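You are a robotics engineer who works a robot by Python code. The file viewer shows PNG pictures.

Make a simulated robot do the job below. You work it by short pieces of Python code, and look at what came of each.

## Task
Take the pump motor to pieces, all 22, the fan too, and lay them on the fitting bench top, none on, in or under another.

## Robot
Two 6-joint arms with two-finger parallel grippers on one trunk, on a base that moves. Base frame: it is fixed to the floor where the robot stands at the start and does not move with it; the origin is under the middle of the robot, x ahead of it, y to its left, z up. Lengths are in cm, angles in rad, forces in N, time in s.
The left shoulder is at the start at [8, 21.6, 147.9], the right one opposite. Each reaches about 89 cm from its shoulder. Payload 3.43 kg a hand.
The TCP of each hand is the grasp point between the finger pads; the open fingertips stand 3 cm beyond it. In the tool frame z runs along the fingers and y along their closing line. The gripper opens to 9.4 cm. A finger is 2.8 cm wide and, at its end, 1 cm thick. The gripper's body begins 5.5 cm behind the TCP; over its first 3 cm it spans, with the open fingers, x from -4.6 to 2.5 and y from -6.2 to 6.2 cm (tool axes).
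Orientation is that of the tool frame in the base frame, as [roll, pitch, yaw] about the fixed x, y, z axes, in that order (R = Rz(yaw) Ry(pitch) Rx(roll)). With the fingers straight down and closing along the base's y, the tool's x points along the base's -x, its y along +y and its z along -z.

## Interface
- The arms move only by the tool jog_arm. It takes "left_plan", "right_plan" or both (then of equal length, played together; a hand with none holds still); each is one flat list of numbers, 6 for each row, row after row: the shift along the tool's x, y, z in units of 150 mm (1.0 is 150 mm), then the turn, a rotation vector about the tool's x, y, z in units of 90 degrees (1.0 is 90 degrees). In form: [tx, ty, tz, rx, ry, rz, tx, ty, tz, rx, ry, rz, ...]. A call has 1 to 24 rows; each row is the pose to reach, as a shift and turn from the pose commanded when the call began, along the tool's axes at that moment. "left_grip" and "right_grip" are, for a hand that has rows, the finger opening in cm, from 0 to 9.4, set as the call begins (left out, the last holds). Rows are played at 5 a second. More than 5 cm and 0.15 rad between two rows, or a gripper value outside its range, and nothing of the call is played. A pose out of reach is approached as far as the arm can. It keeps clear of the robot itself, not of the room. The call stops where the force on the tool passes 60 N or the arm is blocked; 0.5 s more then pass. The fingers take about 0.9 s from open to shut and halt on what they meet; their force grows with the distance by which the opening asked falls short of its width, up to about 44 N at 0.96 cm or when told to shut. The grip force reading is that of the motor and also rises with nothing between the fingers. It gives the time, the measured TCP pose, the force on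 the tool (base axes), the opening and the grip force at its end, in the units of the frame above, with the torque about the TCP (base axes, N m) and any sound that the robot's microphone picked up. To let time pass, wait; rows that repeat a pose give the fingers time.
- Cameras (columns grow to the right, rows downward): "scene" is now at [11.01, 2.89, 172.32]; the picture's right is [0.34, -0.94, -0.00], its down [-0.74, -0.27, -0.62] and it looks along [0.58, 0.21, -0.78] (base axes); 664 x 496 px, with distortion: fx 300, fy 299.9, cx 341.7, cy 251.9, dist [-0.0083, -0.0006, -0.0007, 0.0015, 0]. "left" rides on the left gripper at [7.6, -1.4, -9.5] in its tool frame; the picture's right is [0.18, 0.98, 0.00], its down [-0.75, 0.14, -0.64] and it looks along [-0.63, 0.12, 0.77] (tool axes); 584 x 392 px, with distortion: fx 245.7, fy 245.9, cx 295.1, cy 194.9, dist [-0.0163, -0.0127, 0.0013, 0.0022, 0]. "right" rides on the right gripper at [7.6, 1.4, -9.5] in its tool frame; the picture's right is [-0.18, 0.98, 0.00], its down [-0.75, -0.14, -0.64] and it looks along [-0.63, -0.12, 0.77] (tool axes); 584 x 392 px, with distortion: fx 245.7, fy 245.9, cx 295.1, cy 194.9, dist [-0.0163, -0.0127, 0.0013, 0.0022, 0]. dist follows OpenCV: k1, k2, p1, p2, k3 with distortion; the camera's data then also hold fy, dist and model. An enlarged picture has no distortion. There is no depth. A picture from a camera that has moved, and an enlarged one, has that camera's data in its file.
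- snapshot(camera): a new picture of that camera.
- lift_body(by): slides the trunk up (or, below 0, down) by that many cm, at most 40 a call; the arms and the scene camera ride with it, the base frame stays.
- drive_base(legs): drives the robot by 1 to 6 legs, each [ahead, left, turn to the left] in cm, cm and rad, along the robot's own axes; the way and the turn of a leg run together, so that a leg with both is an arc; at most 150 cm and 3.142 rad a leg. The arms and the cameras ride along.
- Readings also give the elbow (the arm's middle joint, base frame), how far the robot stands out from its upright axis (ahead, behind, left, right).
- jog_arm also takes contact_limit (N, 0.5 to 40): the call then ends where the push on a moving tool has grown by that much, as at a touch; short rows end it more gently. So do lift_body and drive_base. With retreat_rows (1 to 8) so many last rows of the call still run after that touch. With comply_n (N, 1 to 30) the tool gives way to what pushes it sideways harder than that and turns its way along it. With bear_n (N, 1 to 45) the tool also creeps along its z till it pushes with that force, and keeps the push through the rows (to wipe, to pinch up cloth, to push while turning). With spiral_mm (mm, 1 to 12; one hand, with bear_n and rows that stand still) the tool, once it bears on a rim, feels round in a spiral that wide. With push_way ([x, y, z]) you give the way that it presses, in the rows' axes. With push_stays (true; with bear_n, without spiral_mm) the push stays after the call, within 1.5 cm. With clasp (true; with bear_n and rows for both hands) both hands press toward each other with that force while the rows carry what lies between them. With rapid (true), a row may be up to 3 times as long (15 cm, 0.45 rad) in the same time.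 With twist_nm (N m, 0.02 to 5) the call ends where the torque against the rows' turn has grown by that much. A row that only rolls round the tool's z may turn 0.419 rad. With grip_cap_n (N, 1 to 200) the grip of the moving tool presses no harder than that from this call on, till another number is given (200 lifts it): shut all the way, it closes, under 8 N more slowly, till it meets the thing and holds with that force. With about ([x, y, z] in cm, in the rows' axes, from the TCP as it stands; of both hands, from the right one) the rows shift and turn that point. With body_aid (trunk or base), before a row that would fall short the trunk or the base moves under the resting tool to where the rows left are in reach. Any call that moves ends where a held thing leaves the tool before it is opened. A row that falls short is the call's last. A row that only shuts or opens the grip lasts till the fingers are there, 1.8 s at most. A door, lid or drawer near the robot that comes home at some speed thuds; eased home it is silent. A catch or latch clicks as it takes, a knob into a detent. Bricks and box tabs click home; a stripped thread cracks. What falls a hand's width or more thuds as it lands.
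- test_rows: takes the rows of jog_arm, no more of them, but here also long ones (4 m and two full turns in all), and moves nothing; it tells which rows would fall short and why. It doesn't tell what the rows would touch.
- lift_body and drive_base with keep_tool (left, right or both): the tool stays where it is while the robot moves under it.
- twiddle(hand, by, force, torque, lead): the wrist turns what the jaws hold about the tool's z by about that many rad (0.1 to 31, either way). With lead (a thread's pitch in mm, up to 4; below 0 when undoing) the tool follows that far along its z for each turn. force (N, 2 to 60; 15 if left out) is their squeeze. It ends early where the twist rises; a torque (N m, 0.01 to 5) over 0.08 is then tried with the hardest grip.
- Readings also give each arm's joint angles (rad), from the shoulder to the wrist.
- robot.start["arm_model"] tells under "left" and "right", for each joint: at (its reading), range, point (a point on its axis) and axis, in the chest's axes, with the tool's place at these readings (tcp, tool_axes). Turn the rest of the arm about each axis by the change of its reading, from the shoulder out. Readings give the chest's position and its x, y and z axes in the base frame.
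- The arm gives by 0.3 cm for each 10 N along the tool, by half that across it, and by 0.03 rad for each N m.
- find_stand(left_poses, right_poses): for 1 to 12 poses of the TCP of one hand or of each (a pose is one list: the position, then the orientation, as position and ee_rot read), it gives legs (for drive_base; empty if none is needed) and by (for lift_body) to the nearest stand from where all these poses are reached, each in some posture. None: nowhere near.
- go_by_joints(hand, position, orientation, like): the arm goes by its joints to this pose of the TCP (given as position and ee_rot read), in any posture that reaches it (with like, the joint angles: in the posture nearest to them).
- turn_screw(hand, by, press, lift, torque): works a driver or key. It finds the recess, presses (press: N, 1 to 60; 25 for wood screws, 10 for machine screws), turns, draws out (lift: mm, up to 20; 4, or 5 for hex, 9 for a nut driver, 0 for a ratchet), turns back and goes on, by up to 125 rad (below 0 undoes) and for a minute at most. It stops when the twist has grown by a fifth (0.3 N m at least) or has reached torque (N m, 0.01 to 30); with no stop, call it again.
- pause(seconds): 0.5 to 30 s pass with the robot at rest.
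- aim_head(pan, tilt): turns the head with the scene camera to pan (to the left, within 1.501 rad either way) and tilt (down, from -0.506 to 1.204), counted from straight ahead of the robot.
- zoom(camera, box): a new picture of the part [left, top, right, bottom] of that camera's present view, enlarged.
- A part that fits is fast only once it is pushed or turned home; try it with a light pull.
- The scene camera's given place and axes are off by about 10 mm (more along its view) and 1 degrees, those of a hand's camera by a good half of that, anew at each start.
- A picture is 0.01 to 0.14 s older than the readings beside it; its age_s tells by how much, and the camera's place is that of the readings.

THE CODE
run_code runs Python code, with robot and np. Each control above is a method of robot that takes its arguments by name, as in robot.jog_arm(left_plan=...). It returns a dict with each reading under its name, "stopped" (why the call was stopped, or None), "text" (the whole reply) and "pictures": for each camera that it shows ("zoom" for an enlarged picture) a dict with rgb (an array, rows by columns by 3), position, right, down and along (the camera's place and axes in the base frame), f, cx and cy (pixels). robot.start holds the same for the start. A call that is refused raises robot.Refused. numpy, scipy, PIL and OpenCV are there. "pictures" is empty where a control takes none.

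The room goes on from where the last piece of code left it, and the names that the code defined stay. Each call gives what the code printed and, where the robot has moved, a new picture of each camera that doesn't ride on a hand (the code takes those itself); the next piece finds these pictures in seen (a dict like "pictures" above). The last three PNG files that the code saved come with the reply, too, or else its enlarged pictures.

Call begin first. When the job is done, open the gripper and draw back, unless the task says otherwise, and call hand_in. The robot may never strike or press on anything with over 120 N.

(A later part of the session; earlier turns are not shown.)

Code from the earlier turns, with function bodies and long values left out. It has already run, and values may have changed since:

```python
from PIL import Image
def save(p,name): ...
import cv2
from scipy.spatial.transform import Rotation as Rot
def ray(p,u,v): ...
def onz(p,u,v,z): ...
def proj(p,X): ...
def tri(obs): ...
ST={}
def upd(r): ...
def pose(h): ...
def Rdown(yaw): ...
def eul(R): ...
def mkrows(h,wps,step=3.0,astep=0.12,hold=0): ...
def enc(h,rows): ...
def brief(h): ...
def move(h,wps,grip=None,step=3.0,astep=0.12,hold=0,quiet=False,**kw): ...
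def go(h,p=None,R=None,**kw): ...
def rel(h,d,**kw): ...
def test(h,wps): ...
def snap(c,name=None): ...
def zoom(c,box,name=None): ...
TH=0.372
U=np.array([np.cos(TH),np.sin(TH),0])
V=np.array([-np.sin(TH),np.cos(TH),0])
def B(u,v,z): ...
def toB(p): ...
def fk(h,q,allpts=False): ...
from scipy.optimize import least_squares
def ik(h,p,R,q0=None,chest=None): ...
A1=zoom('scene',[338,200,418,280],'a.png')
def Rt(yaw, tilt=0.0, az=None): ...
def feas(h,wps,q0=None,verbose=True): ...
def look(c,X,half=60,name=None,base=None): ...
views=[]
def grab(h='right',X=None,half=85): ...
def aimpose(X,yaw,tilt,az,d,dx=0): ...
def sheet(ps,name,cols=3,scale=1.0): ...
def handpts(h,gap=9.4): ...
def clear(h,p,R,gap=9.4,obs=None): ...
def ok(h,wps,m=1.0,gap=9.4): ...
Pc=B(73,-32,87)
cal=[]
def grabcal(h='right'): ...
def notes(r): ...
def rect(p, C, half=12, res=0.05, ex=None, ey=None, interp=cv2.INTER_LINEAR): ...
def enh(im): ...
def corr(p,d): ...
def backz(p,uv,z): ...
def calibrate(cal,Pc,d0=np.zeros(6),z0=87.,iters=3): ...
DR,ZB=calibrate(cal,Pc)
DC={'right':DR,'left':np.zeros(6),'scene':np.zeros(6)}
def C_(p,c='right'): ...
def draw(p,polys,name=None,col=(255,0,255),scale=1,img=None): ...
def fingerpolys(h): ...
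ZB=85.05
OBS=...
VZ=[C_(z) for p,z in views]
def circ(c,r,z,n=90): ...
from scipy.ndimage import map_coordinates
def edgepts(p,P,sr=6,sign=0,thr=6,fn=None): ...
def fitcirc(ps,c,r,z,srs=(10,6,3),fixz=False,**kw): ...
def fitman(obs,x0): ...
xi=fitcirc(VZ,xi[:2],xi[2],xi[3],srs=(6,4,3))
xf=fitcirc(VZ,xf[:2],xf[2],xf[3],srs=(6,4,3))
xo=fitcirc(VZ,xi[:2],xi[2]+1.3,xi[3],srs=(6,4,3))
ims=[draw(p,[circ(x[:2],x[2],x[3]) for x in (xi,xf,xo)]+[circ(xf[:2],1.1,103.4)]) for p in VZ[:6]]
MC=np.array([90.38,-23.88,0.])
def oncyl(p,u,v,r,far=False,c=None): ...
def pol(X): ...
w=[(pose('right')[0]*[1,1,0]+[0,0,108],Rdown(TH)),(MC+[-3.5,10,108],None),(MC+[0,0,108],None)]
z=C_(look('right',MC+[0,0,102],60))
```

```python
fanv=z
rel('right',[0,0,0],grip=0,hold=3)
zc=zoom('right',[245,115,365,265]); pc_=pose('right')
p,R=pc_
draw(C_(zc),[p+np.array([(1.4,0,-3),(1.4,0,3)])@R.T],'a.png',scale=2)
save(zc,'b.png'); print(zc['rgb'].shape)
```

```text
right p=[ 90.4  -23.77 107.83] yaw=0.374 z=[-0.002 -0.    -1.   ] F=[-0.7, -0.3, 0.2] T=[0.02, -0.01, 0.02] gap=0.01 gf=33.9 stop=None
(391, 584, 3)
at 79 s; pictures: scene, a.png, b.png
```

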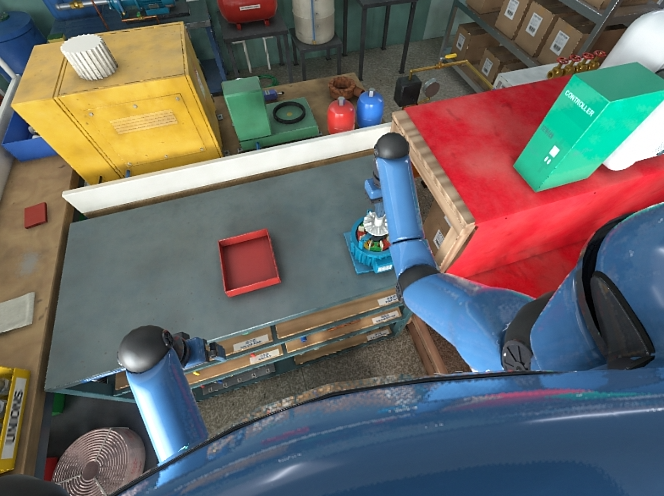

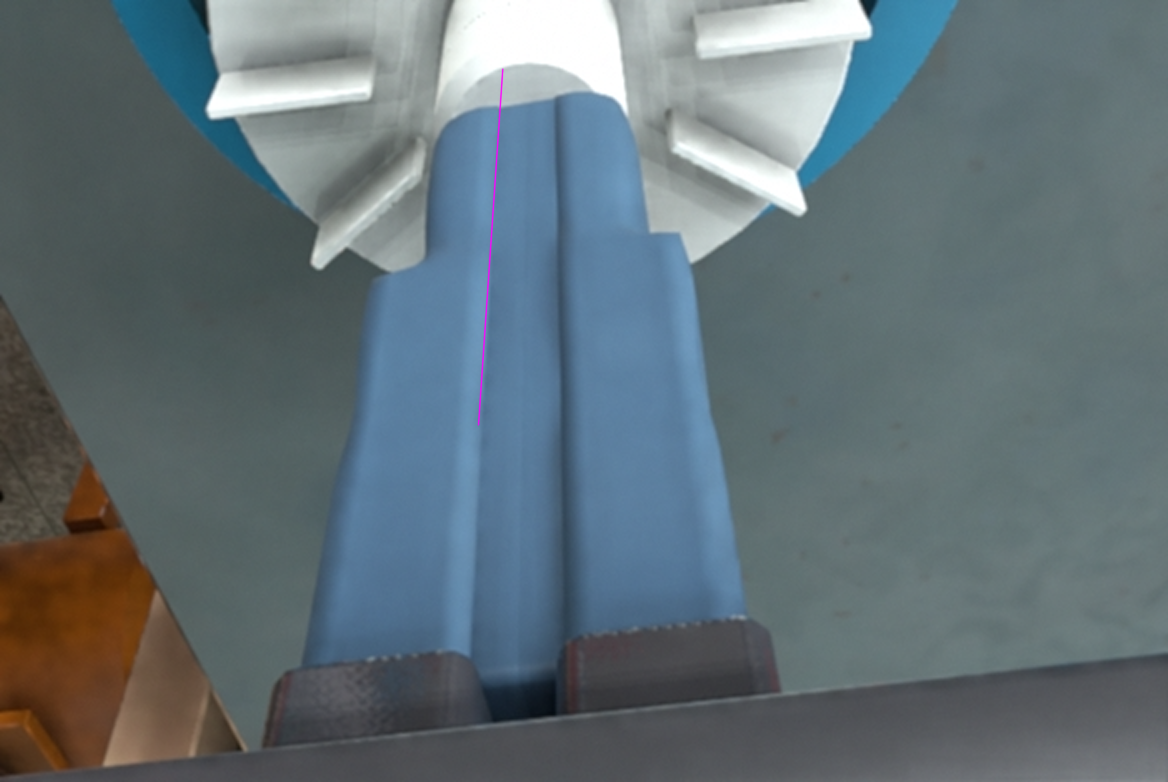

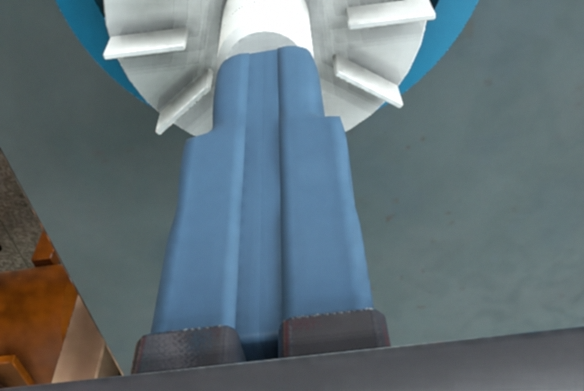

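```python
def benchmatches(cal,d,z,sr=8):
    C=np.array([Pc[0],Pc[1],z]); ps=[corr(zz,d) for _,zz in cal]
    E=[enh(rect(p,C)) for p in ps]; n=480; hs=36; ms=[]
    for i in range(len(cal)):
        for j in range(i+1,len(cal)):
            a=[];b=[]
            for y in range(hs+sr,n-hs-sr,48):
                for x in range(hs+sr,n-hs-sr,48):
                    if E[i][1][y-hs:y+hs,x-hs:x+hs].mean()<0.99 or E[j][1][y-hs:y+hs,x-hs:x+hs].mean()<0.99: continue
                    T=np.clip(E[i][0][y-hs:y+hs,x-hs:x+hs],-3,3); I=np.clip(E[j][0][y-hs-sr:y+hs+sr,x-hs-sr:x+hs+sr],-3,3)
                    c=cv2.matchTemplate(I,T,cv2.TM_CCOEFF_NORMED); _,mx,_,(px,py)=cv2.minMaxLoc(c)
                    if mx<0.6 or px in(0,2*sr) or py in(0,2*sr): continue
                    sx=0.5*(c[py,px-1]-c[py,px+1])/(c[py,px-1]-2*mx+c[py,px+1]); sy=0.5*(c[py-1,px]-c[py+1,px])/(c[py-1,px]-2*mx+c[py+1,px])
                    f=lambda x,y: C-V*(x-0.5-n/2)*0.05-U*(y-0.5-n/2)*0.05
                    a.append(f(x,y)); b.append(f(x+px+sx-sr,y+py+sy-sr))
            if a: ms.append((i,j,proj(ps[i],np.array(a)),proj(ps[j],np.array(b))))
    return ms
ms=benchmatches(cal,DR,ZB,sr=12)
def shift(p,n):
    q=dict(p); Rn=Rot.from_rotvec(n[3:]).as_matrix()
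    q['position']=p['position']+n[:3]
    for k in('right','down','along'): q[k]=Rn@p[k]
    return q
seam=[(528/2,103/2),(519/2,430/2),(515/2,650/2)]
def seamres(d):
    q=corr(zc,d); p,R=pc_; out=[]
    for u,v in seam:
        o,dd=ray(q,u,v); o=R.T@(o-p); dd=R.T@dd; out.append((o+dd*(1.2-o[0])/dd[0])[1])
    return np.array(out)
N=len(cal)
def res(x,useseam=1):
    d=x[:6]; nz=x[7:].reshape(N,6)
    ps=[shift(corr(zz,d),nz[k]*[.07,.07,.07,.002,.002,.002]) for k,(_,zz) in enumerate(cal)]
    r1=np.concatenate([(backz(ps[i],a,x[6])-backz(ps[j],b,x[6]))[:,:2].ravel() for i,j,a,b in ms])/0.06
    return np.r_[r1,nz.ravel(),useseam*seamres(d)/0.03,(x[6]-85.05)/0.07,d[:3]/0.5,d[3:]/0.01]
for us in (0,1):
    s=least_squares(res,np.r_[DR,ZB,np.zeros(N*6)],loss='soft_l1',f_scale=1.5,args=(us,),x_scale='jac')
    print(s.x[:7],np.sqrt(np.diag(np.linalg.inv(s.jac.T@s.jac)))[:7],'med',np.median(abs(s.fun[:-N*6-10]))*0.06,'noise',s.x[7:].reshape(N,6).std(0),seamres(s.x[:6]))
DR2=s.x[:6]
```

```text
[-0.198  0.018  0.523 -0.006  0.002 -0.007 85.044] [0.047 0.093 0.199 0.001 0.003 0.003 0.062] med 0.012472105408890322 noise [1.048 0.606 1.033 0.539 0.595 0.474] [0.174 0.141 0.14 ]
[-0.323  0.043  0.474 -0.006  0.005 -0.009 85.051] [0.04  0.091 0.197 0.001 0.003 0.003 0.062] med 0.012480357244236018 noise [1.162 0.881 1.008 0.556 0.576 0.46 ] [0.088 0.045 0.041]
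at 79 s; pictures: none, as the robot has not moved
```

```python
DC['right']=DR2
rel('right',[0,0,0],grip=9.4,hold=4)
pf=pose('right'); gf_=ST['right_finger_gap']
f1=zoom('right',[160,135,257,200]); f2=zoom('right',[345,108,442,173])
sheet([draw(C_(f,'right'),fingerpolys('right'),scale=1.5) for f in(f1,f2)],'a.png',cols=2)
```

```text
right p=[ 90.39 -23.76 107.81] yaw=0.374 z=[-0.002  0.002 -1.   ] F=[-0.3, 0.5, 0.0] T=[0.0, -0.04, 0.04] gap=9.37 gf=0.1 stop=None
at 81 s; pictures: scene, a.png
```

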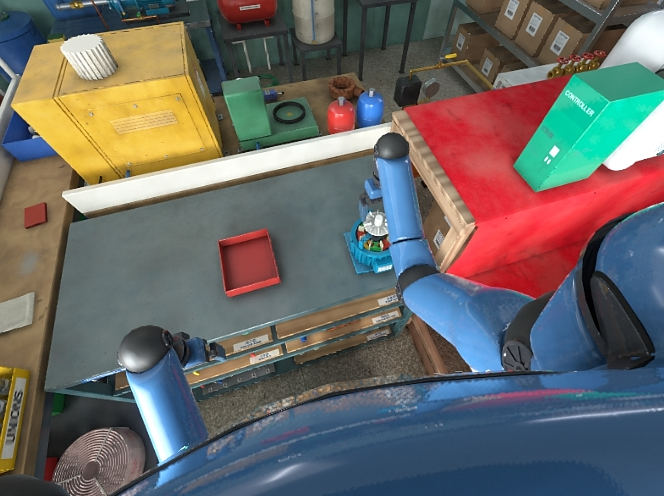

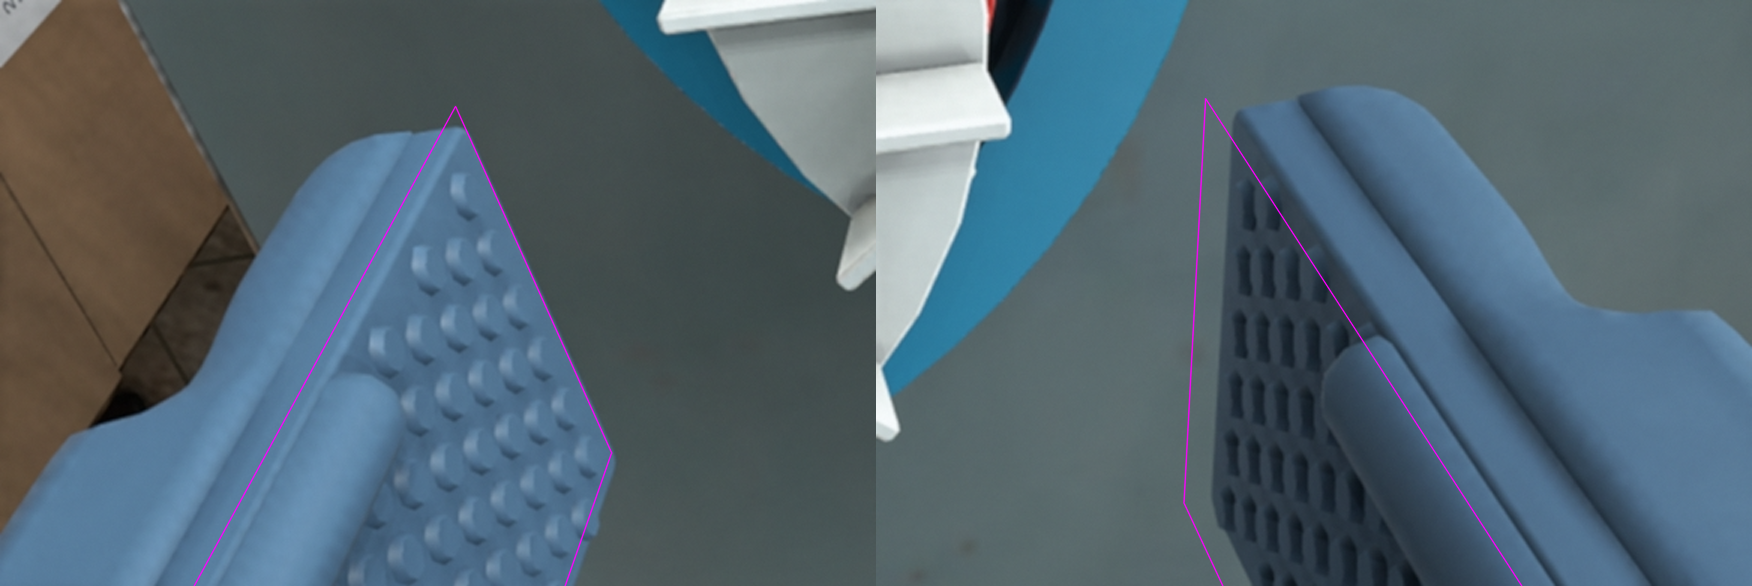

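```python
def fingres(d,w,off):
    p,R=pf; out=[]
    for f,(u,v),sx,sy in [(f1,(461,124),1,-1),(f1,(616,460),-1,-1),(f2,(361,108),1,1),(f2,(337,503),-1,1)]:
        X=p+R@np.array([sx*w,sy*(gf_/2+off),3.0])
        out+=list((proj(corr(f,d),X)[0]-np.array([u,v])/1.5)*14/f['f'])
    return np.array(out)
def res2(x):
    return np.r_[res(x[:-2],1),fingres(x[:6],x[-2],x[-1])/0.025,(x[-2]-1.37)/0.05,x[-1]/0.06]
s=least_squares(res2,np.r_[s.x,1.37,0.03],x_scale='jac',loss='soft_l1',f_scale=2.5)
print(s.x[:7],s.x[-2:],np.sqrt(np.diag(np.linalg.inv(s.jac.T@s.jac)))[:7],'noise',s.x[7:-2].reshape(N,6).std(0),seamres(s.x[:6]),fingres(s.x[:6],*s.x[-2:]))
DC['right']=DR3=s.x[:6]
VZ=[C_(z) for p,z in views]
xi=fitcirc(VZ,xi[:2],xi[2],xi[3],srs=(6,4,3))
xf=fitcirc(VZ,xf[:2],xf[2],xf[3],srs=(6,4,3))
xo=fitcirc(VZ,xo[:2],xo[2],xo[3],srs=(6,4,3))
fv=C_(look('right',MC+[0,0,101],85))
xf2=fitcirc([fv],xf[:2],xf[2],xf[3],srs=(8,4,3),fixz=True)
draw(fv,[circ(xf[:2],1.1,103.4),circ(xf[:2],xf[2],xf[3]),circ(xo[:2],xo[2],xo[3])],'a.png',scale=1.5);
```

```text
[-0.347 -0.04   0.637 -0.007  0.002 -0.005 85.032] [1.353 0.03 ] [0.025 0.025 0.092 0.001 0.002 0.002 0.055] noise [1.344 1.206 1.16  0.727 0.612 0.524] [ 0.032 -0.009 -0.013] [-0.044  0.001 -0.048  0.003 -0.047 -0.005 -0.036 -0.005]
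circle [ 90.407 -23.827   6.602  93.847] n 843 med 0.061711839652295986
circle [ 90.583 -23.907   4.578  99.876] n 682 med 0.05822579799918648
circle [ 90.459 -23.866   8.049  93.862] n 910 med 0.06981946975403197
circle [ 90.586 -23.901   4.485  99.876] n 171 med 0.010139433060246006
at 81 s; pictures: a.png
```

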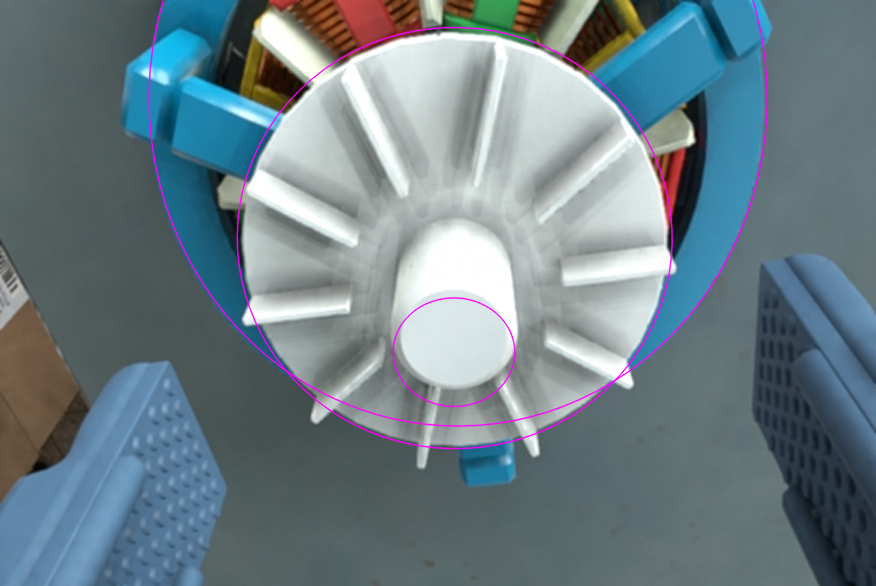

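```python
MC=np.array([90.48,-23.87,0.])
go('right',[90.55,-23.88,107.5],Rdown(TH),grip=3.6,hold=2)
go('right',[90.55,-23.88,104.25],Rdown(TH),contact_limit=4,step=0.7)
def grip(h,g,cap=None,n=1,quiet=False):
    a={h+'_plan':[0.]*6*n,h+'_grip':float(g)}
    if cap: a['grip_cap_n']=cap
    r=upd(robot.jog_arm(**a))
    if notes(r): print('  !',notes(r))
    if not quiet: print(brief(h))
    return r
grip('right',0,cap=25)
look('right',MC+[0,0,101],85,'a.png')
rel('right',[0,0,1.0],contact_limit=15,step=0.25)
look('right',MC+[0,0,101],85,'b.png');
```

```text
right p=[ 90.53 -23.92 107.56] yaw=0.373 z=[ 0.006  0.001 -1.   ] F=[-1.0, -0.5, -0.4] T=[0.01, 0.03, 0.01] gap=3.55 gf=0.1 stop=None
right p=[ 90.53 -23.86 104.33] yaw=0.374 z=[-0.003  0.    -1.   ] F=[0.1, -0.1, 0.1] T=[-0.02, 0.03, -0.05] gap=3.55 gf=0.1 stop=None
right p=[ 90.58 -23.89 104.36] yaw=0.376 z=[-0.005  0.001 -1.   ] F=[0.2, 0.5, 0.1] T=[-0.02, 0.01, -0.02] gap=2.26 gf=26.2 stop=None
right p=[ 90.39 -23.84 105.26] yaw=0.374 z=[-0.005  0.002 -1.   ] F=[-0.9, 0.7, -9.3] T=[0.0, -0.03, -0.02] gap=2.26 gf=25.7 stop=None
at 87 s; pictures: scene, a.png, b.png
```

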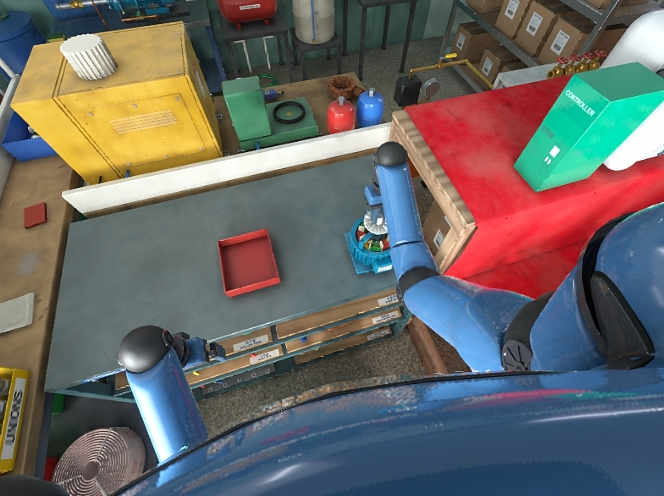

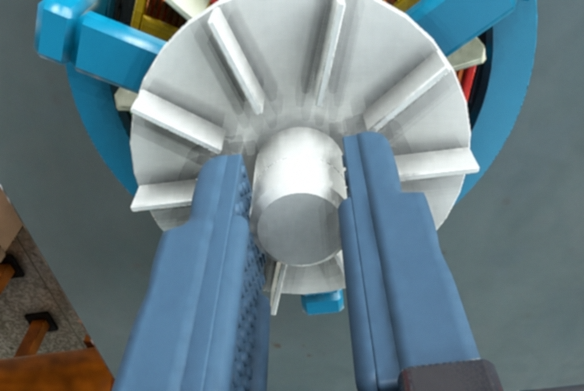

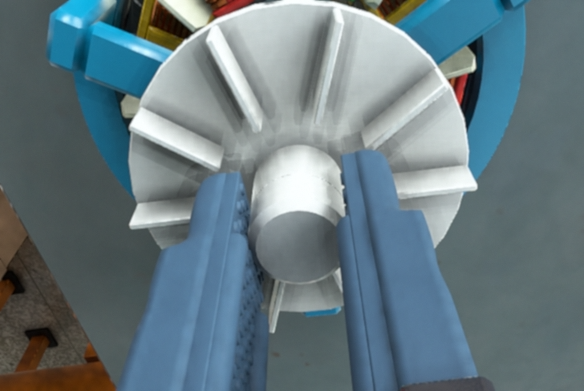

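```python
s1=zoom('scene',[338,200,418,280])
for i in range(3):
    r=rel('right',[0,0,0.5],contact_limit=10,step=0.25,hold=2)
    if r['stopped']: break
s2=zoom('scene',[338,200,418,280])
sheet([A1,s1,s2],'a.png')
look('right',MC+[0,0,101],85,'b.png');
```

```text
right p=[ 90.46 -23.81 105.61] yaw=0.374 z=[-0.005  0.002 -1.   ] F=[0.2, 0.4, -10.3] T=[0.01, -0.01, 0.02] gap=2.26 gf=26.1 stop=None
right p=[ 90.51 -23.92 106.18] yaw=0.374 z=[-0.005  0.002 -1.   ] F=[0.3, -0.6, -10.4] T=[0.0, -0.03, 0.02] gap=2.26 gf=25.3 stop=None
right p=[ 90.49 -23.84 106.79] yaw=0.374 z=[-0.005  0.002 -1.   ] F=[0.0, 0.4, -9.5] T=[0.03, -0.02, 0.0] gap=2.26 gf=25.9 stop=None
at 90 s; pictures: scene, a.png, b.png
```

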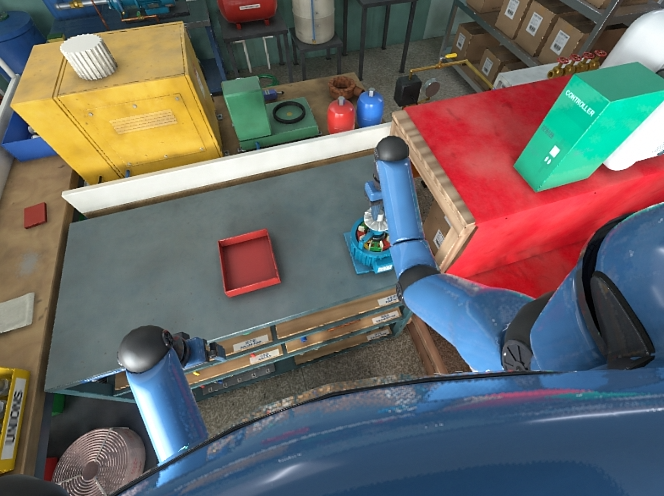

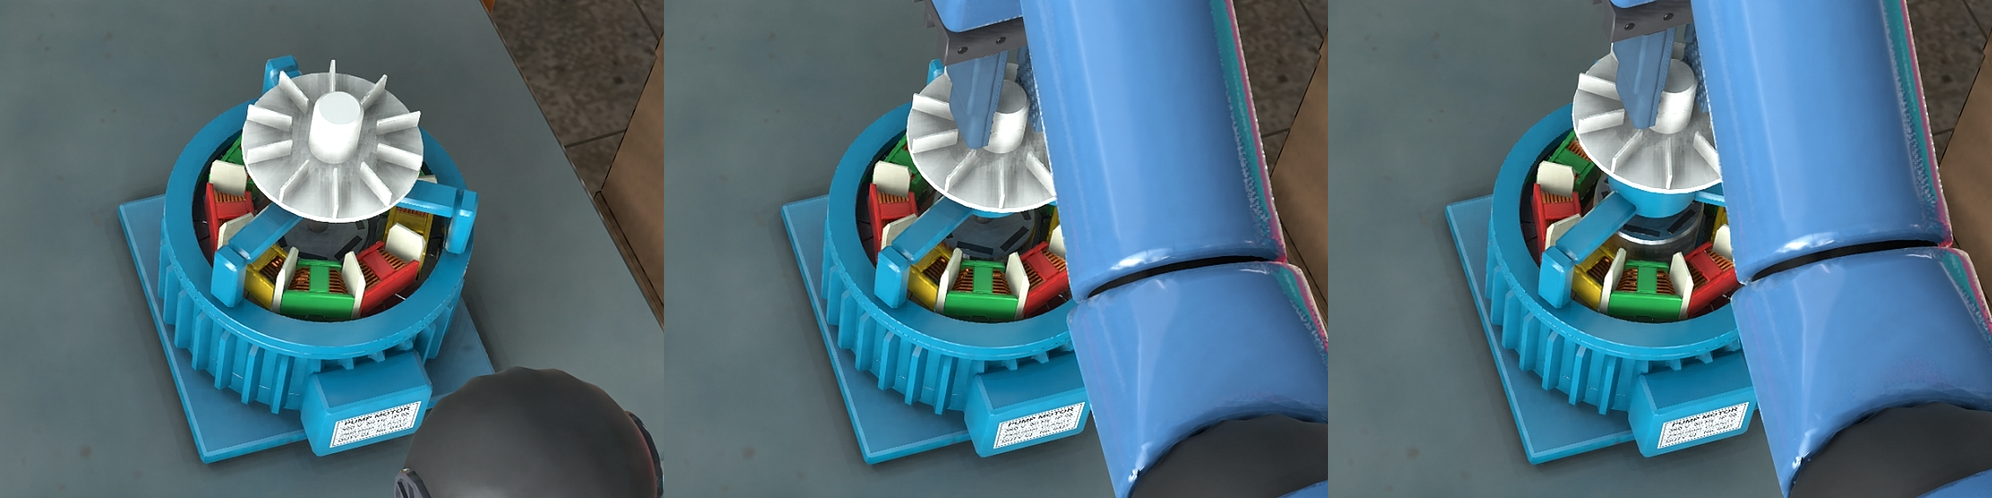

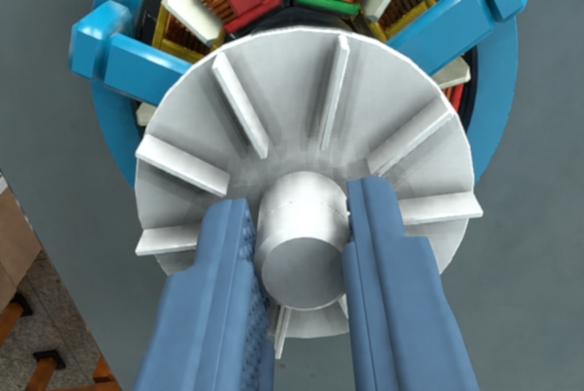

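```python
def dirv(deg): a=np.radians(deg); return np.array([np.cos(a),np.sin(a),0])
def Rapp(az_deg,tilt):
    # fingers lean toward azimuth az, camera on the under/near side
    a=np.radians(az_deg); return Rt(a,tilt,a)
w=[(B(54,-12,104),Rapp(0,0.4)),(MC+dirv(150)*18+[0,0,101],Rapp(-30,0.8))]
if ok('left',w): move('left',w)
l0=snap('left','a.png')
l1=look('left',MC+[0,0,98],45,'b.png')
```

```text
left p=[ 74.91 -14.86 101.27] yaw=-0.525 z=[ 0.621 -0.36  -0.697] F=[0.9, 0.2, 0.5] T=[-0.02, 0.03, 0.01] gap=9.41 gf=0.1 stop=None
at 94 s; pictures: scene, a.png, b.png
```

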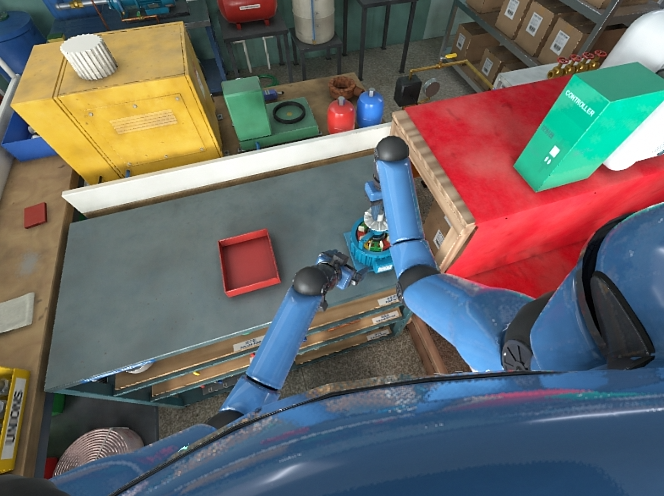

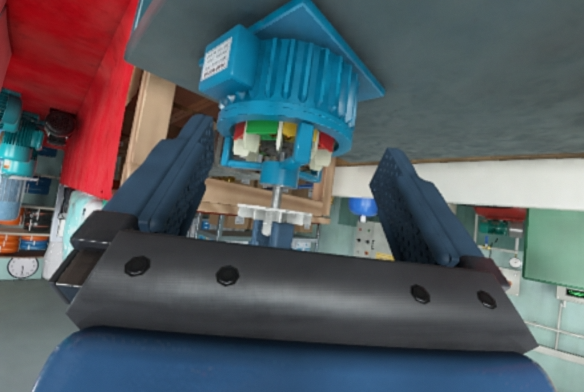

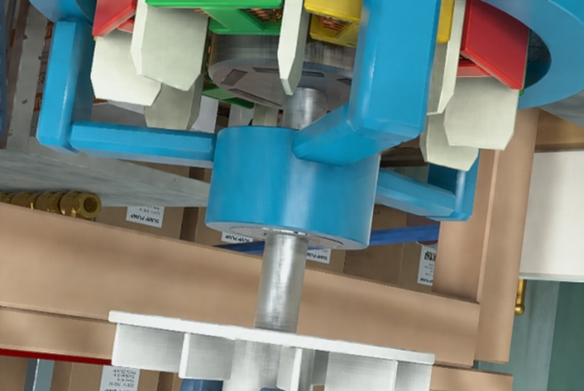

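```python
pfL=pose('left'); gfL=ST['left_finger_gap']
g1=zoom('left',[150,105,247,170]); g2=zoom('left',[335,138,432,203])
sheet([draw(f,fingerpolys('left'),scale=1.5) for f in(g1,g2)],'a.png',cols=2)
l2=look('left',MC+[0,0,98],55)
Image.fromarray(cv2.resize(l2['rgb'][::-1,::-1],None,fx=2,fy=2,interpolation=cv2.INTER_CUBIC)).save('b.png')
l3=look('left',MC+[0,0,94],110)
```

```text
at 94 s; pictures: a.png, b.png
```

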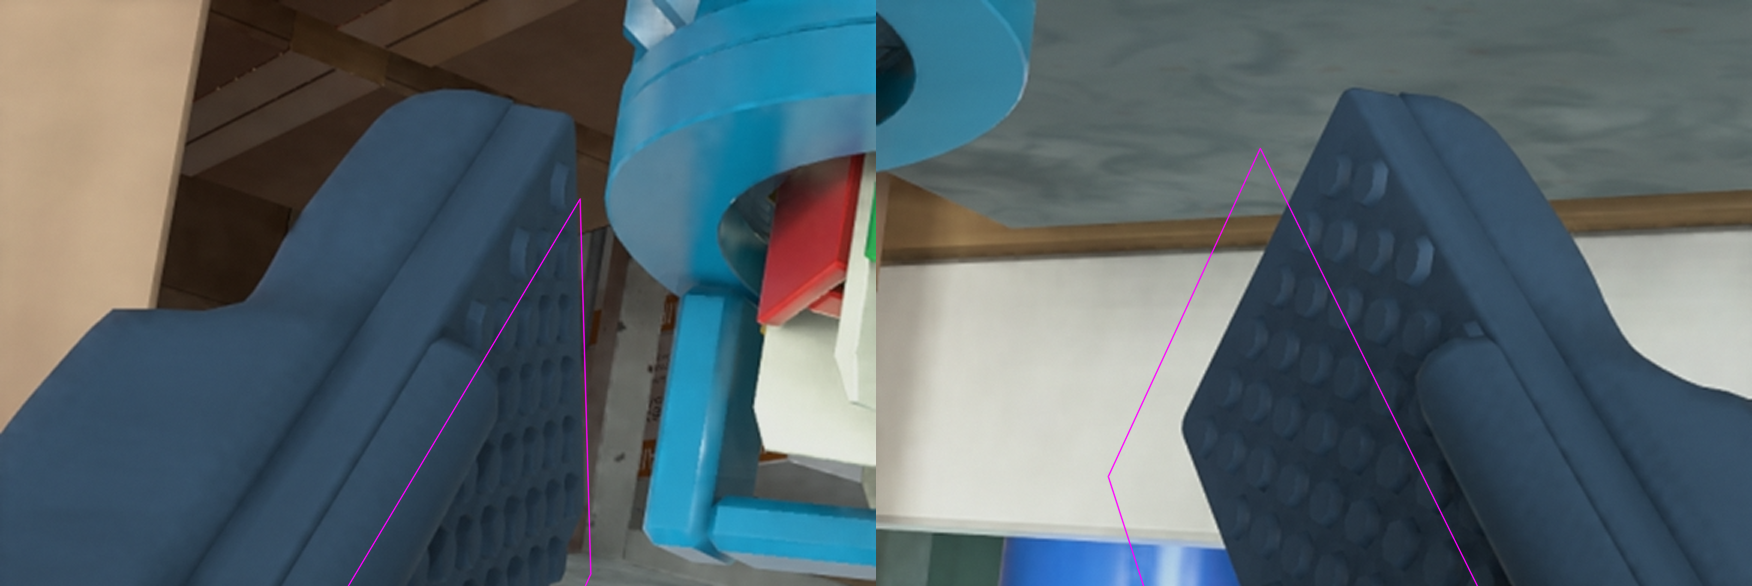

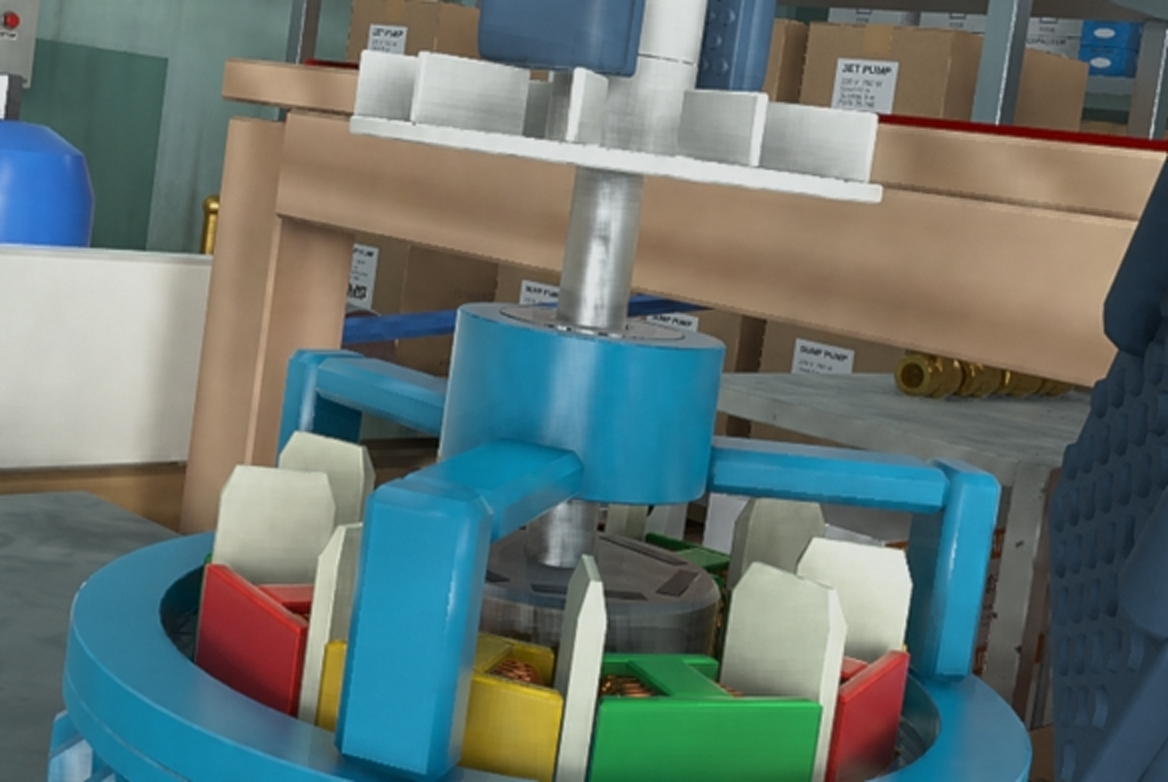

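```python
go('right',[90.52,-23.87,105.0],step=0.4)
r=go('right',[90.52,-23.87,104.3],step=0.15,hold=2)
s1=zoom('scene',[338,200,418,280],'a.png')
l4=look('left',MC+[0,0,98],55)
Image.fromarray(cv2.resize(l4['rgb'][::-1,::-1],None,fx=1.5,fy=1.5,interpolation=cv2.INTER_CUBIC)).save('b.png')
g1b=zoom('left',[140,105,262,187])
draw(g1b,fingerpolys('left'),'c.png',scale=1.5);
```

```text
right p=[ 90.53 -23.99 105.05] yaw=0.374 z=[-0.005  0.002 -1.   ] F=[-0.1, -0.1, -10.2] T=[0.01, 0.03, -0.04] gap=2.26 gf=26.2 stop=None
right p=[ 90.5  -23.85 104.43] yaw=0.374 z=[-0.004  0.    -1.   ] F=[-0.6, -2.7, -9.4] T=[-0.13, -0.01, -0.03] gap=2.26 gf=25.4 stop=None
at 97 s; pictures: scene, a.png, b.png, c.png
```

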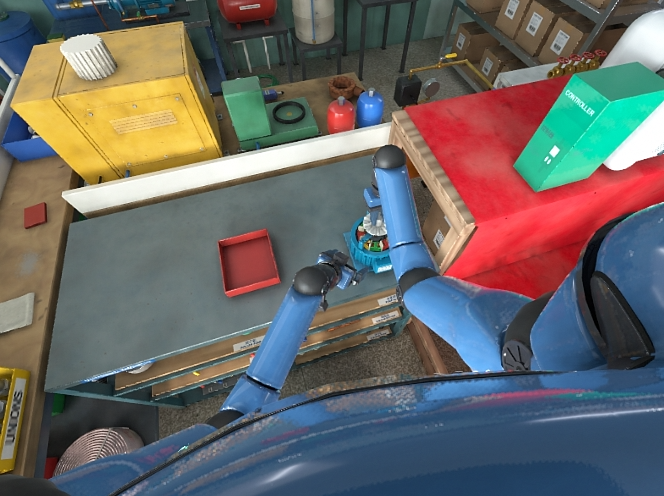

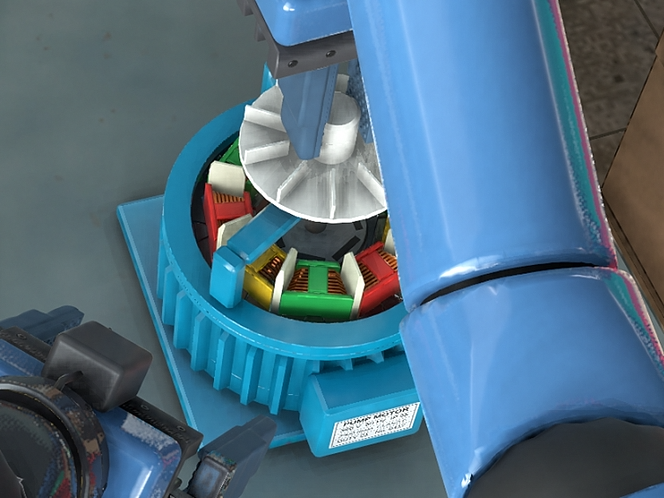

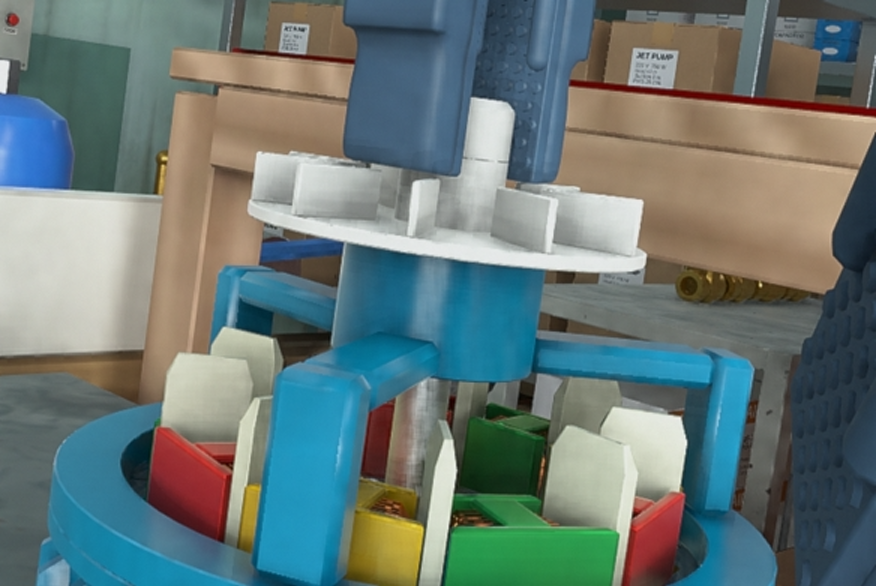

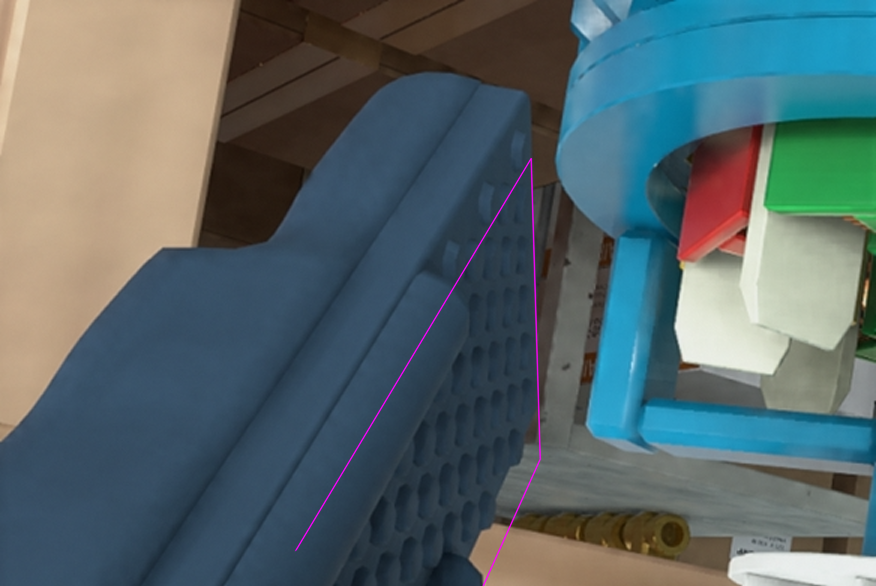

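```python
def F(h): return np.array(ST[h+'_contact_force'],float)
for i in range(8):
    rel('right',[0,0,-0.12],hold=2)
    if F('right')[2]>-2: break
grip('right',4.0)
go('right',[90.5,-23.87,108],Rdown(TH))
def fingresL(d):
    p,R=pfL; out=[]
    for f,(u,v),sx,sy in [(g1,(571,112),1,-1),(g1b,(533,404),-1,-1),(g2,(1350-876,86),1,1),(g2,(1181-876,428),-1,1)]:
        X=p+R@np.array([sx*1.353,sy*(gfL/2+0.03),3.0])
        out+=list((proj(corr(f,d),X)[0]-np.array([u,v])/1.5)*14/f['f'])
    return np.array(out)
s_=least_squares(lambda d:np.r_[fingresL(d)/0.03,d[:3]/0.5,d[3:]/0.01],np.zeros(6)); print(s_.x,fingresL(s_.x))
DC['left']=s_.x
draw(C_(l3,'left'),[circ(MC,8.05,93.86),circ(MC,6.6,93.86),circ(MC,2.25,99.3),circ(MC,4.5,102.2),circ(MC,4.5,102.4)],'a.png',scale=2);
```

```text
right p=[ 90.51 -23.85 104.43] yaw=0.373 z=[-0.007 -0.    -1.   ] F=[-2.8, -2.2, -7.5] T=[-0.1, 0.04, 0.03] gap=2.26 gf=26.3 stop=None
right p=[ 90.52 -23.85 104.43] yaw=0.373 z=[-0.007 -0.    -1.   ] F=[-2.9, -1.8, -5.5] T=[-0.12, 0.09, 0.01] gap=2.26 gf=25.8 stop=None
right p=[ 90.49 -23.84 104.43] yaw=0.373 z=[-0.003  0.    -1.   ] F=[-0.6, -1.3, -2.5] T=[-0.08, 0.07, 0.01] gap=2.26 gf=26.1 stop=None
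right p=[ 90.5  -23.84 104.43] yaw=0.373 z=[-0.004  0.002 -1.   ] F=[-2.9, -2.1, -0.7] T=[-0.11, 0.11, 0.01] gap=2.26 gf=25.9 stop=None
right p=[ 90.55 -23.94 104.31] yaw=0.376 z=[-0.008 -0.001 -1.   ] F=[1.0, -0.3, 0.0] T=[0.04, 0.02, 0.02] gap=3.98 gf=0.0 stop=None
right p=[ 90.28 -23.85 107.49] yaw=0.366 z=[ 0.002  0.003 -1.   ] F=[-0.1, 1.0, -0.4] T=[0.0, 0.01, -0.03] gap=3.98 gf=0.0 stop=None
[-0.246  0.245  0.898 -0.004  0.003 -0.006] [-0.056 -0.057  0.088  0.054 -0.014  0.006 -0.011  0.005]
at 103 s; pictures: scene, a.png
```

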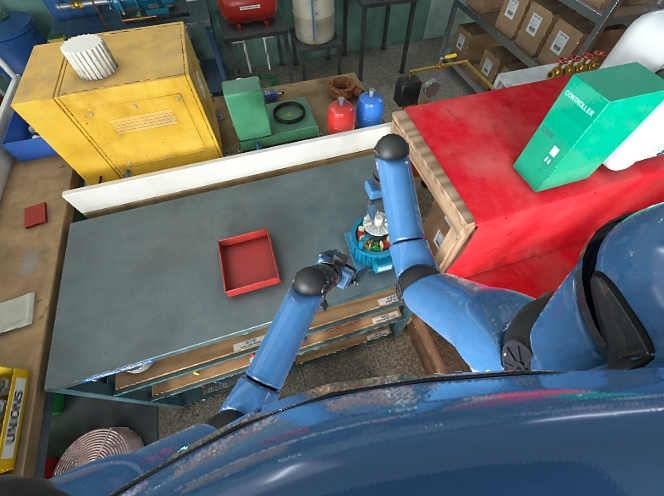

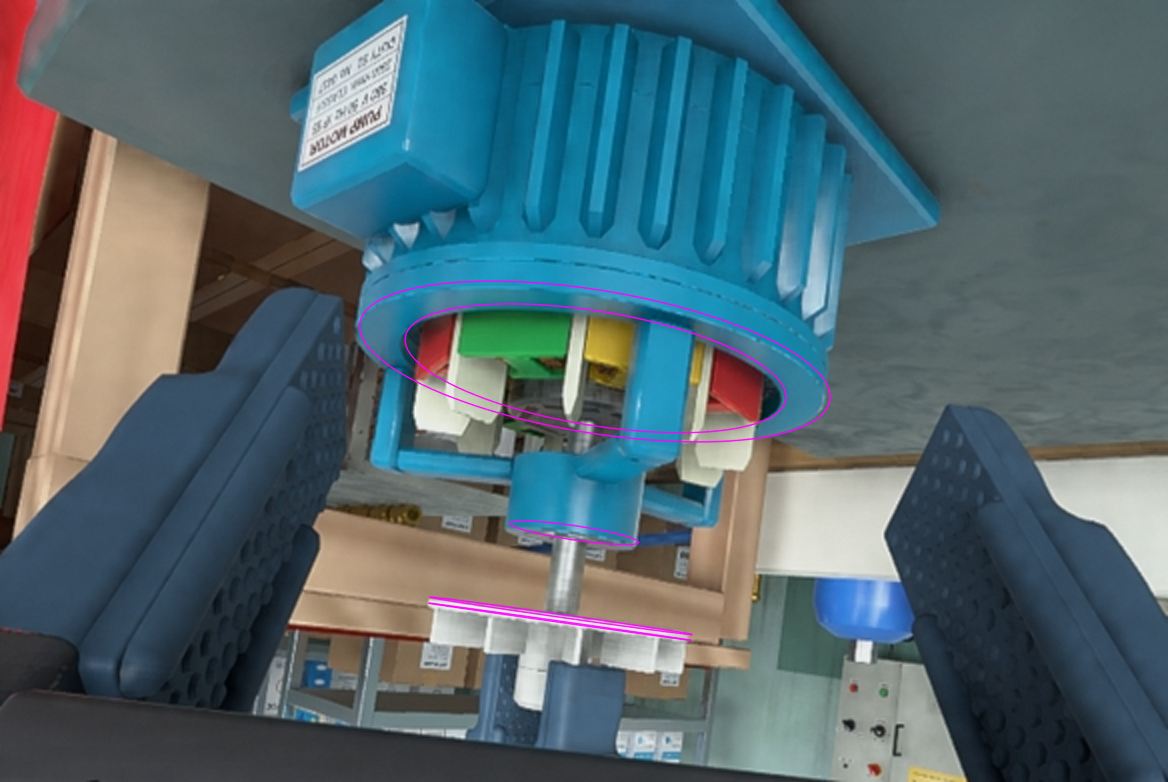

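```python
upd(robot.pause(seconds=0.5)); print(brief('right'))
def chest_at(x,y,hd,z=150.7): return (np.array([x,y,z]),Rot.from_euler('z',hd).as_matrix())
lz=C_(l3,'left')
print('legs',pol(tri([(VZ[4],309,133),(VZ[0],369,140)])[0]),pol(onz(VZ[0],93,180,97.4)),pol(onz(fv,487/1.5,470/1.5,97.4)))
for base in [(27.8,-16.8,0.05),(29,-17,0.05),(30,-17,0.1)]:
    ch=chest_at(*base)
    for phi in (120,130,140):
        out=[]
        for rr in (12,2.0):
            q,e=ik('left',MC+dirv(phi)*rr+[0,0,101.5],Rapp(phi-180,np.pi/2-0.04),q0=[0,0.3,0,0.8,0,0.3,0],chest=ch); out.append((round(e,2),q))
        print(base,phi,out[1],out[0][0])
    print('  right',[round(ik('right',MC+[0,0,z],Rdown(TH),chest=ch)[1],2) for z in(98,104,111,114)])
```

```text
right p=[ 90.37 -23.75 107.4 ] yaw=0.366 z=[ 0.004  0.002 -1.   ] F=[0.3, -0.4, 1.2] T=[0.01, -0.03, 0.05] gap=3.98 gf=0.1 stop=None
legs [  7.182 139.553  97.112] [   7.12  -103.867   97.4  ] [ 7.269 18.173 97.4  ]
(27.8, -16.8, 0.05) 120 (np.float64(0.0), array([-0.261,  0.431,  0.   ,  0.694, -1.242,  0.9  ,  1.025])) 0.0
(27.8, -16.8, 0.05) 130 (np.float64(0.0), array([-0.328,  0.317,  0.   ,  0.876, -1.125,  0.67 ,  0.997])) 0.0
(27.8, -16.8, 0.05) 140 (np.float64(0.0), array([-0.411,  0.251,  0.   ,  0.974, -0.865,  0.449,  0.8  ])) 0.0
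  right [np.float64(0.0), np.float64(0.0), np.float64(0.0), np.float64(0.07)]
(29, -17, 0.05) 120 (np.float64(0.0), array([-0.262,  0.374,  0.   ,  0.788, -1.269,  0.888,  1.07 ])) 0.0
(29, -17, 0.05) 130 (np.float64(0.0), array([-0.331,  0.271,  0.   ,  0.945, -1.149,  0.657,  1.028])) 0.0
(29, -17, 0.05) 140 (np.float64(0.0), array([-0.417,  0.21 ,  0.   ,  1.033, -0.884,  0.434,  0.822])) 0.0
  right [np.float64(0.0), np.float64(0.0), np.float64(0.0), np.float64(0.74)]
(30, -17, 0.1) 120 (np.float64(0.0), array([-0.319,  0.381,  0.   ,  0.775, -1.262,  0.883,  1.062])) 0.0
(30, -17, 0.1) 130 (np.float64(0.0), array([-0.388,  0.278,  0.   ,  0.935, -1.139,  0.653,  1.019])) 0.0
(30, -17, 0.1) 140 (np.float64(0.0), array([-0.473,  0.217,  0.   ,  1.023, -0.869,  0.431,  0.808])) 0.0
  right [np.float64(0.0), np.float64(0.0), np.float64(0.0), np.float64(1.92)]
at 103 s; pictures: scene
```

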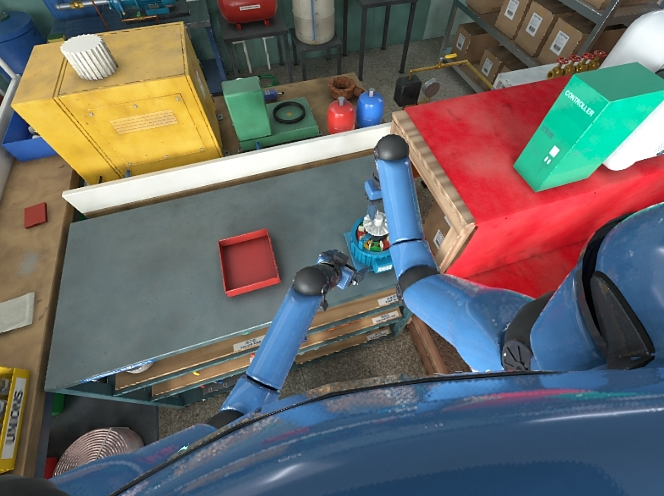

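```python
rel('right',[0,0,1.0])
r=upd(robot.drive_base(legs=[[2.2,-0.5,-0.31]],keep_tool='both')); print(notes(r),ST['robot x, y, heading']); print(brief('right')); print(brief('left'))
def fine(h,p,R=None,tol=0.12,n=3,**kw):
    R=pose(h)[1] if R is None else R
    r=go(h,p,R,quiet=True,**kw)
    for i in range(n):
        q,Q=pose(h)
        if r['stopped'] or (np.linalg.norm(q-p)<tol and np.linalg.norm(Rot.from_matrix(Q.T@R).as_rotvec())<0.008): break
        r=go(h,p,R,quiet=True,hold=1,**{k:v for k,v in kw.items() if k!='hold'})
    print(brief(h)); return r
fine('right',np.array([90.5,-23.87,108]),Rdown(TH),grip=9.4)
fv=C_(look('right',MC+[0,0,101],85))
xf2=fitcirc([fv],xf[:2],4.5,99.9,srs=(12,4,3),fixz=True)
draw(fv,[circ(xf2[:2],1.1,102.9),circ(xf2[:2],xf2[2],99.9),circ(xo[:2],xo[2],xo[3])],'a.png',scale=1.5);
```

```text
right p=[ 90.36 -23.72 108.41] yaw=0.366 z=[ 0.004  0.002 -1.   ] F=[0.9, -0.2, -0.7] T=[0.01, -0.01, 0.01] gap=3.98 gf=0.1 stop=None
[] [27.76, -16.61, 0.049]
right p=[ 90.33 -23.77 108.43] yaw=0.364 z=[ 0.005  0.002 -1.   ] F=[-0.5, 0.3, 0.0] T=[-0.01, 0.01, 0.01] gap=3.98 gf=0.0 stop=None
left p=[ 74.71 -14.77 101.34] yaw=-0.527 z=[ 0.618 -0.364 -0.697] F=[0.1, -0.1, -0.2] T=[-0.01, -0.01, 0.0] gap=9.41 gf=0.1 stop=None
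right p=[ 90.55 -23.8  107.97] yaw=0.372 z=[ 0.002  0.    -1.   ] F=[0.5, 0.6, -0.6] T=[-0.01, 0.01, 0.0] gap=9.4 gf=0.0 stop=None
circle [ 90.407 -23.904   4.471  99.9  ] n 167 med 0.009025179898708657
at 109 s; pictures: scene, a.png
```

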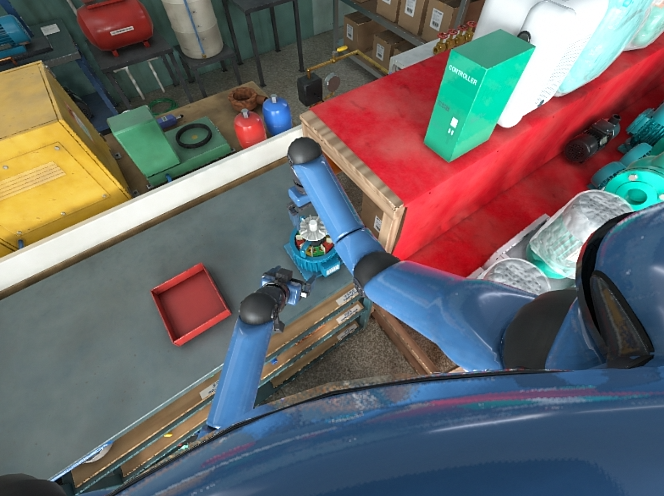

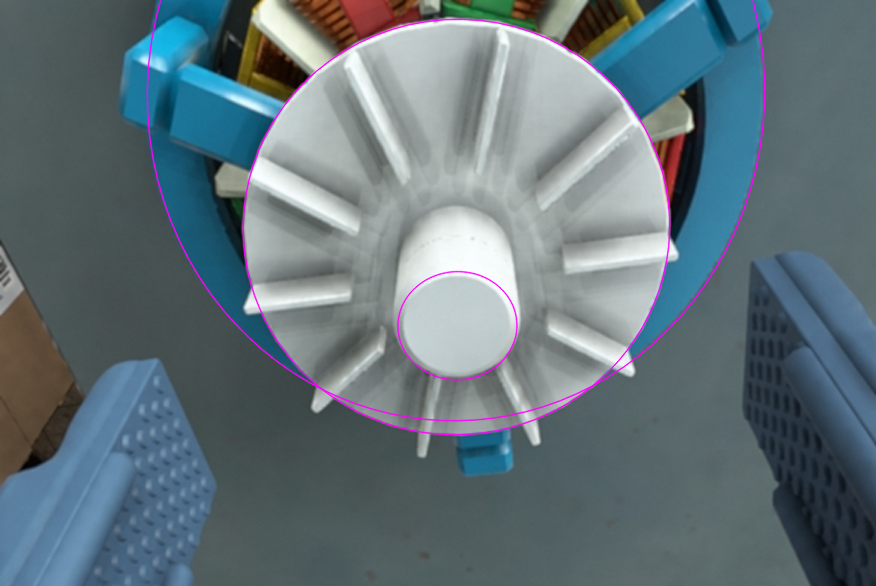

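```python
PHI=120
RL=Rapp(PHI-180,np.pi/2-0.03)
w=[(MC+dirv(PHI)*17+[0,0,102],Rapp(PHI-180,0.9)),(MC+dirv(PHI)*14+[0,0,101.8],RL)]
feas('left',w); test('left',w)
if ok('left',w): move('left',w,grip=3.0,astep=0.08)
print(ST['left_joint angles'])
snap('left','a.png'); zoom('scene',[220,180,380,330],'b.png');
```

```text
feas worst 0.00 q [-0.028  0.159  0.     1.101  1.704 -1.087 -1.906]
every row is in reach
left p=[ 83.52 -11.9  101.69] yaw=-1.180 z=[ 0.497 -0.867 -0.029] F=[0.8, 0.0, 0.0] T=[-0.02, -0.01, 0.01] gap=3.03 gf=0.0 stop=None
[-0.033, 0.159, 0.0, 1.105, 1.705, -1.084, -1.908]
at 113 s; pictures: scene, a.png, b.png
```

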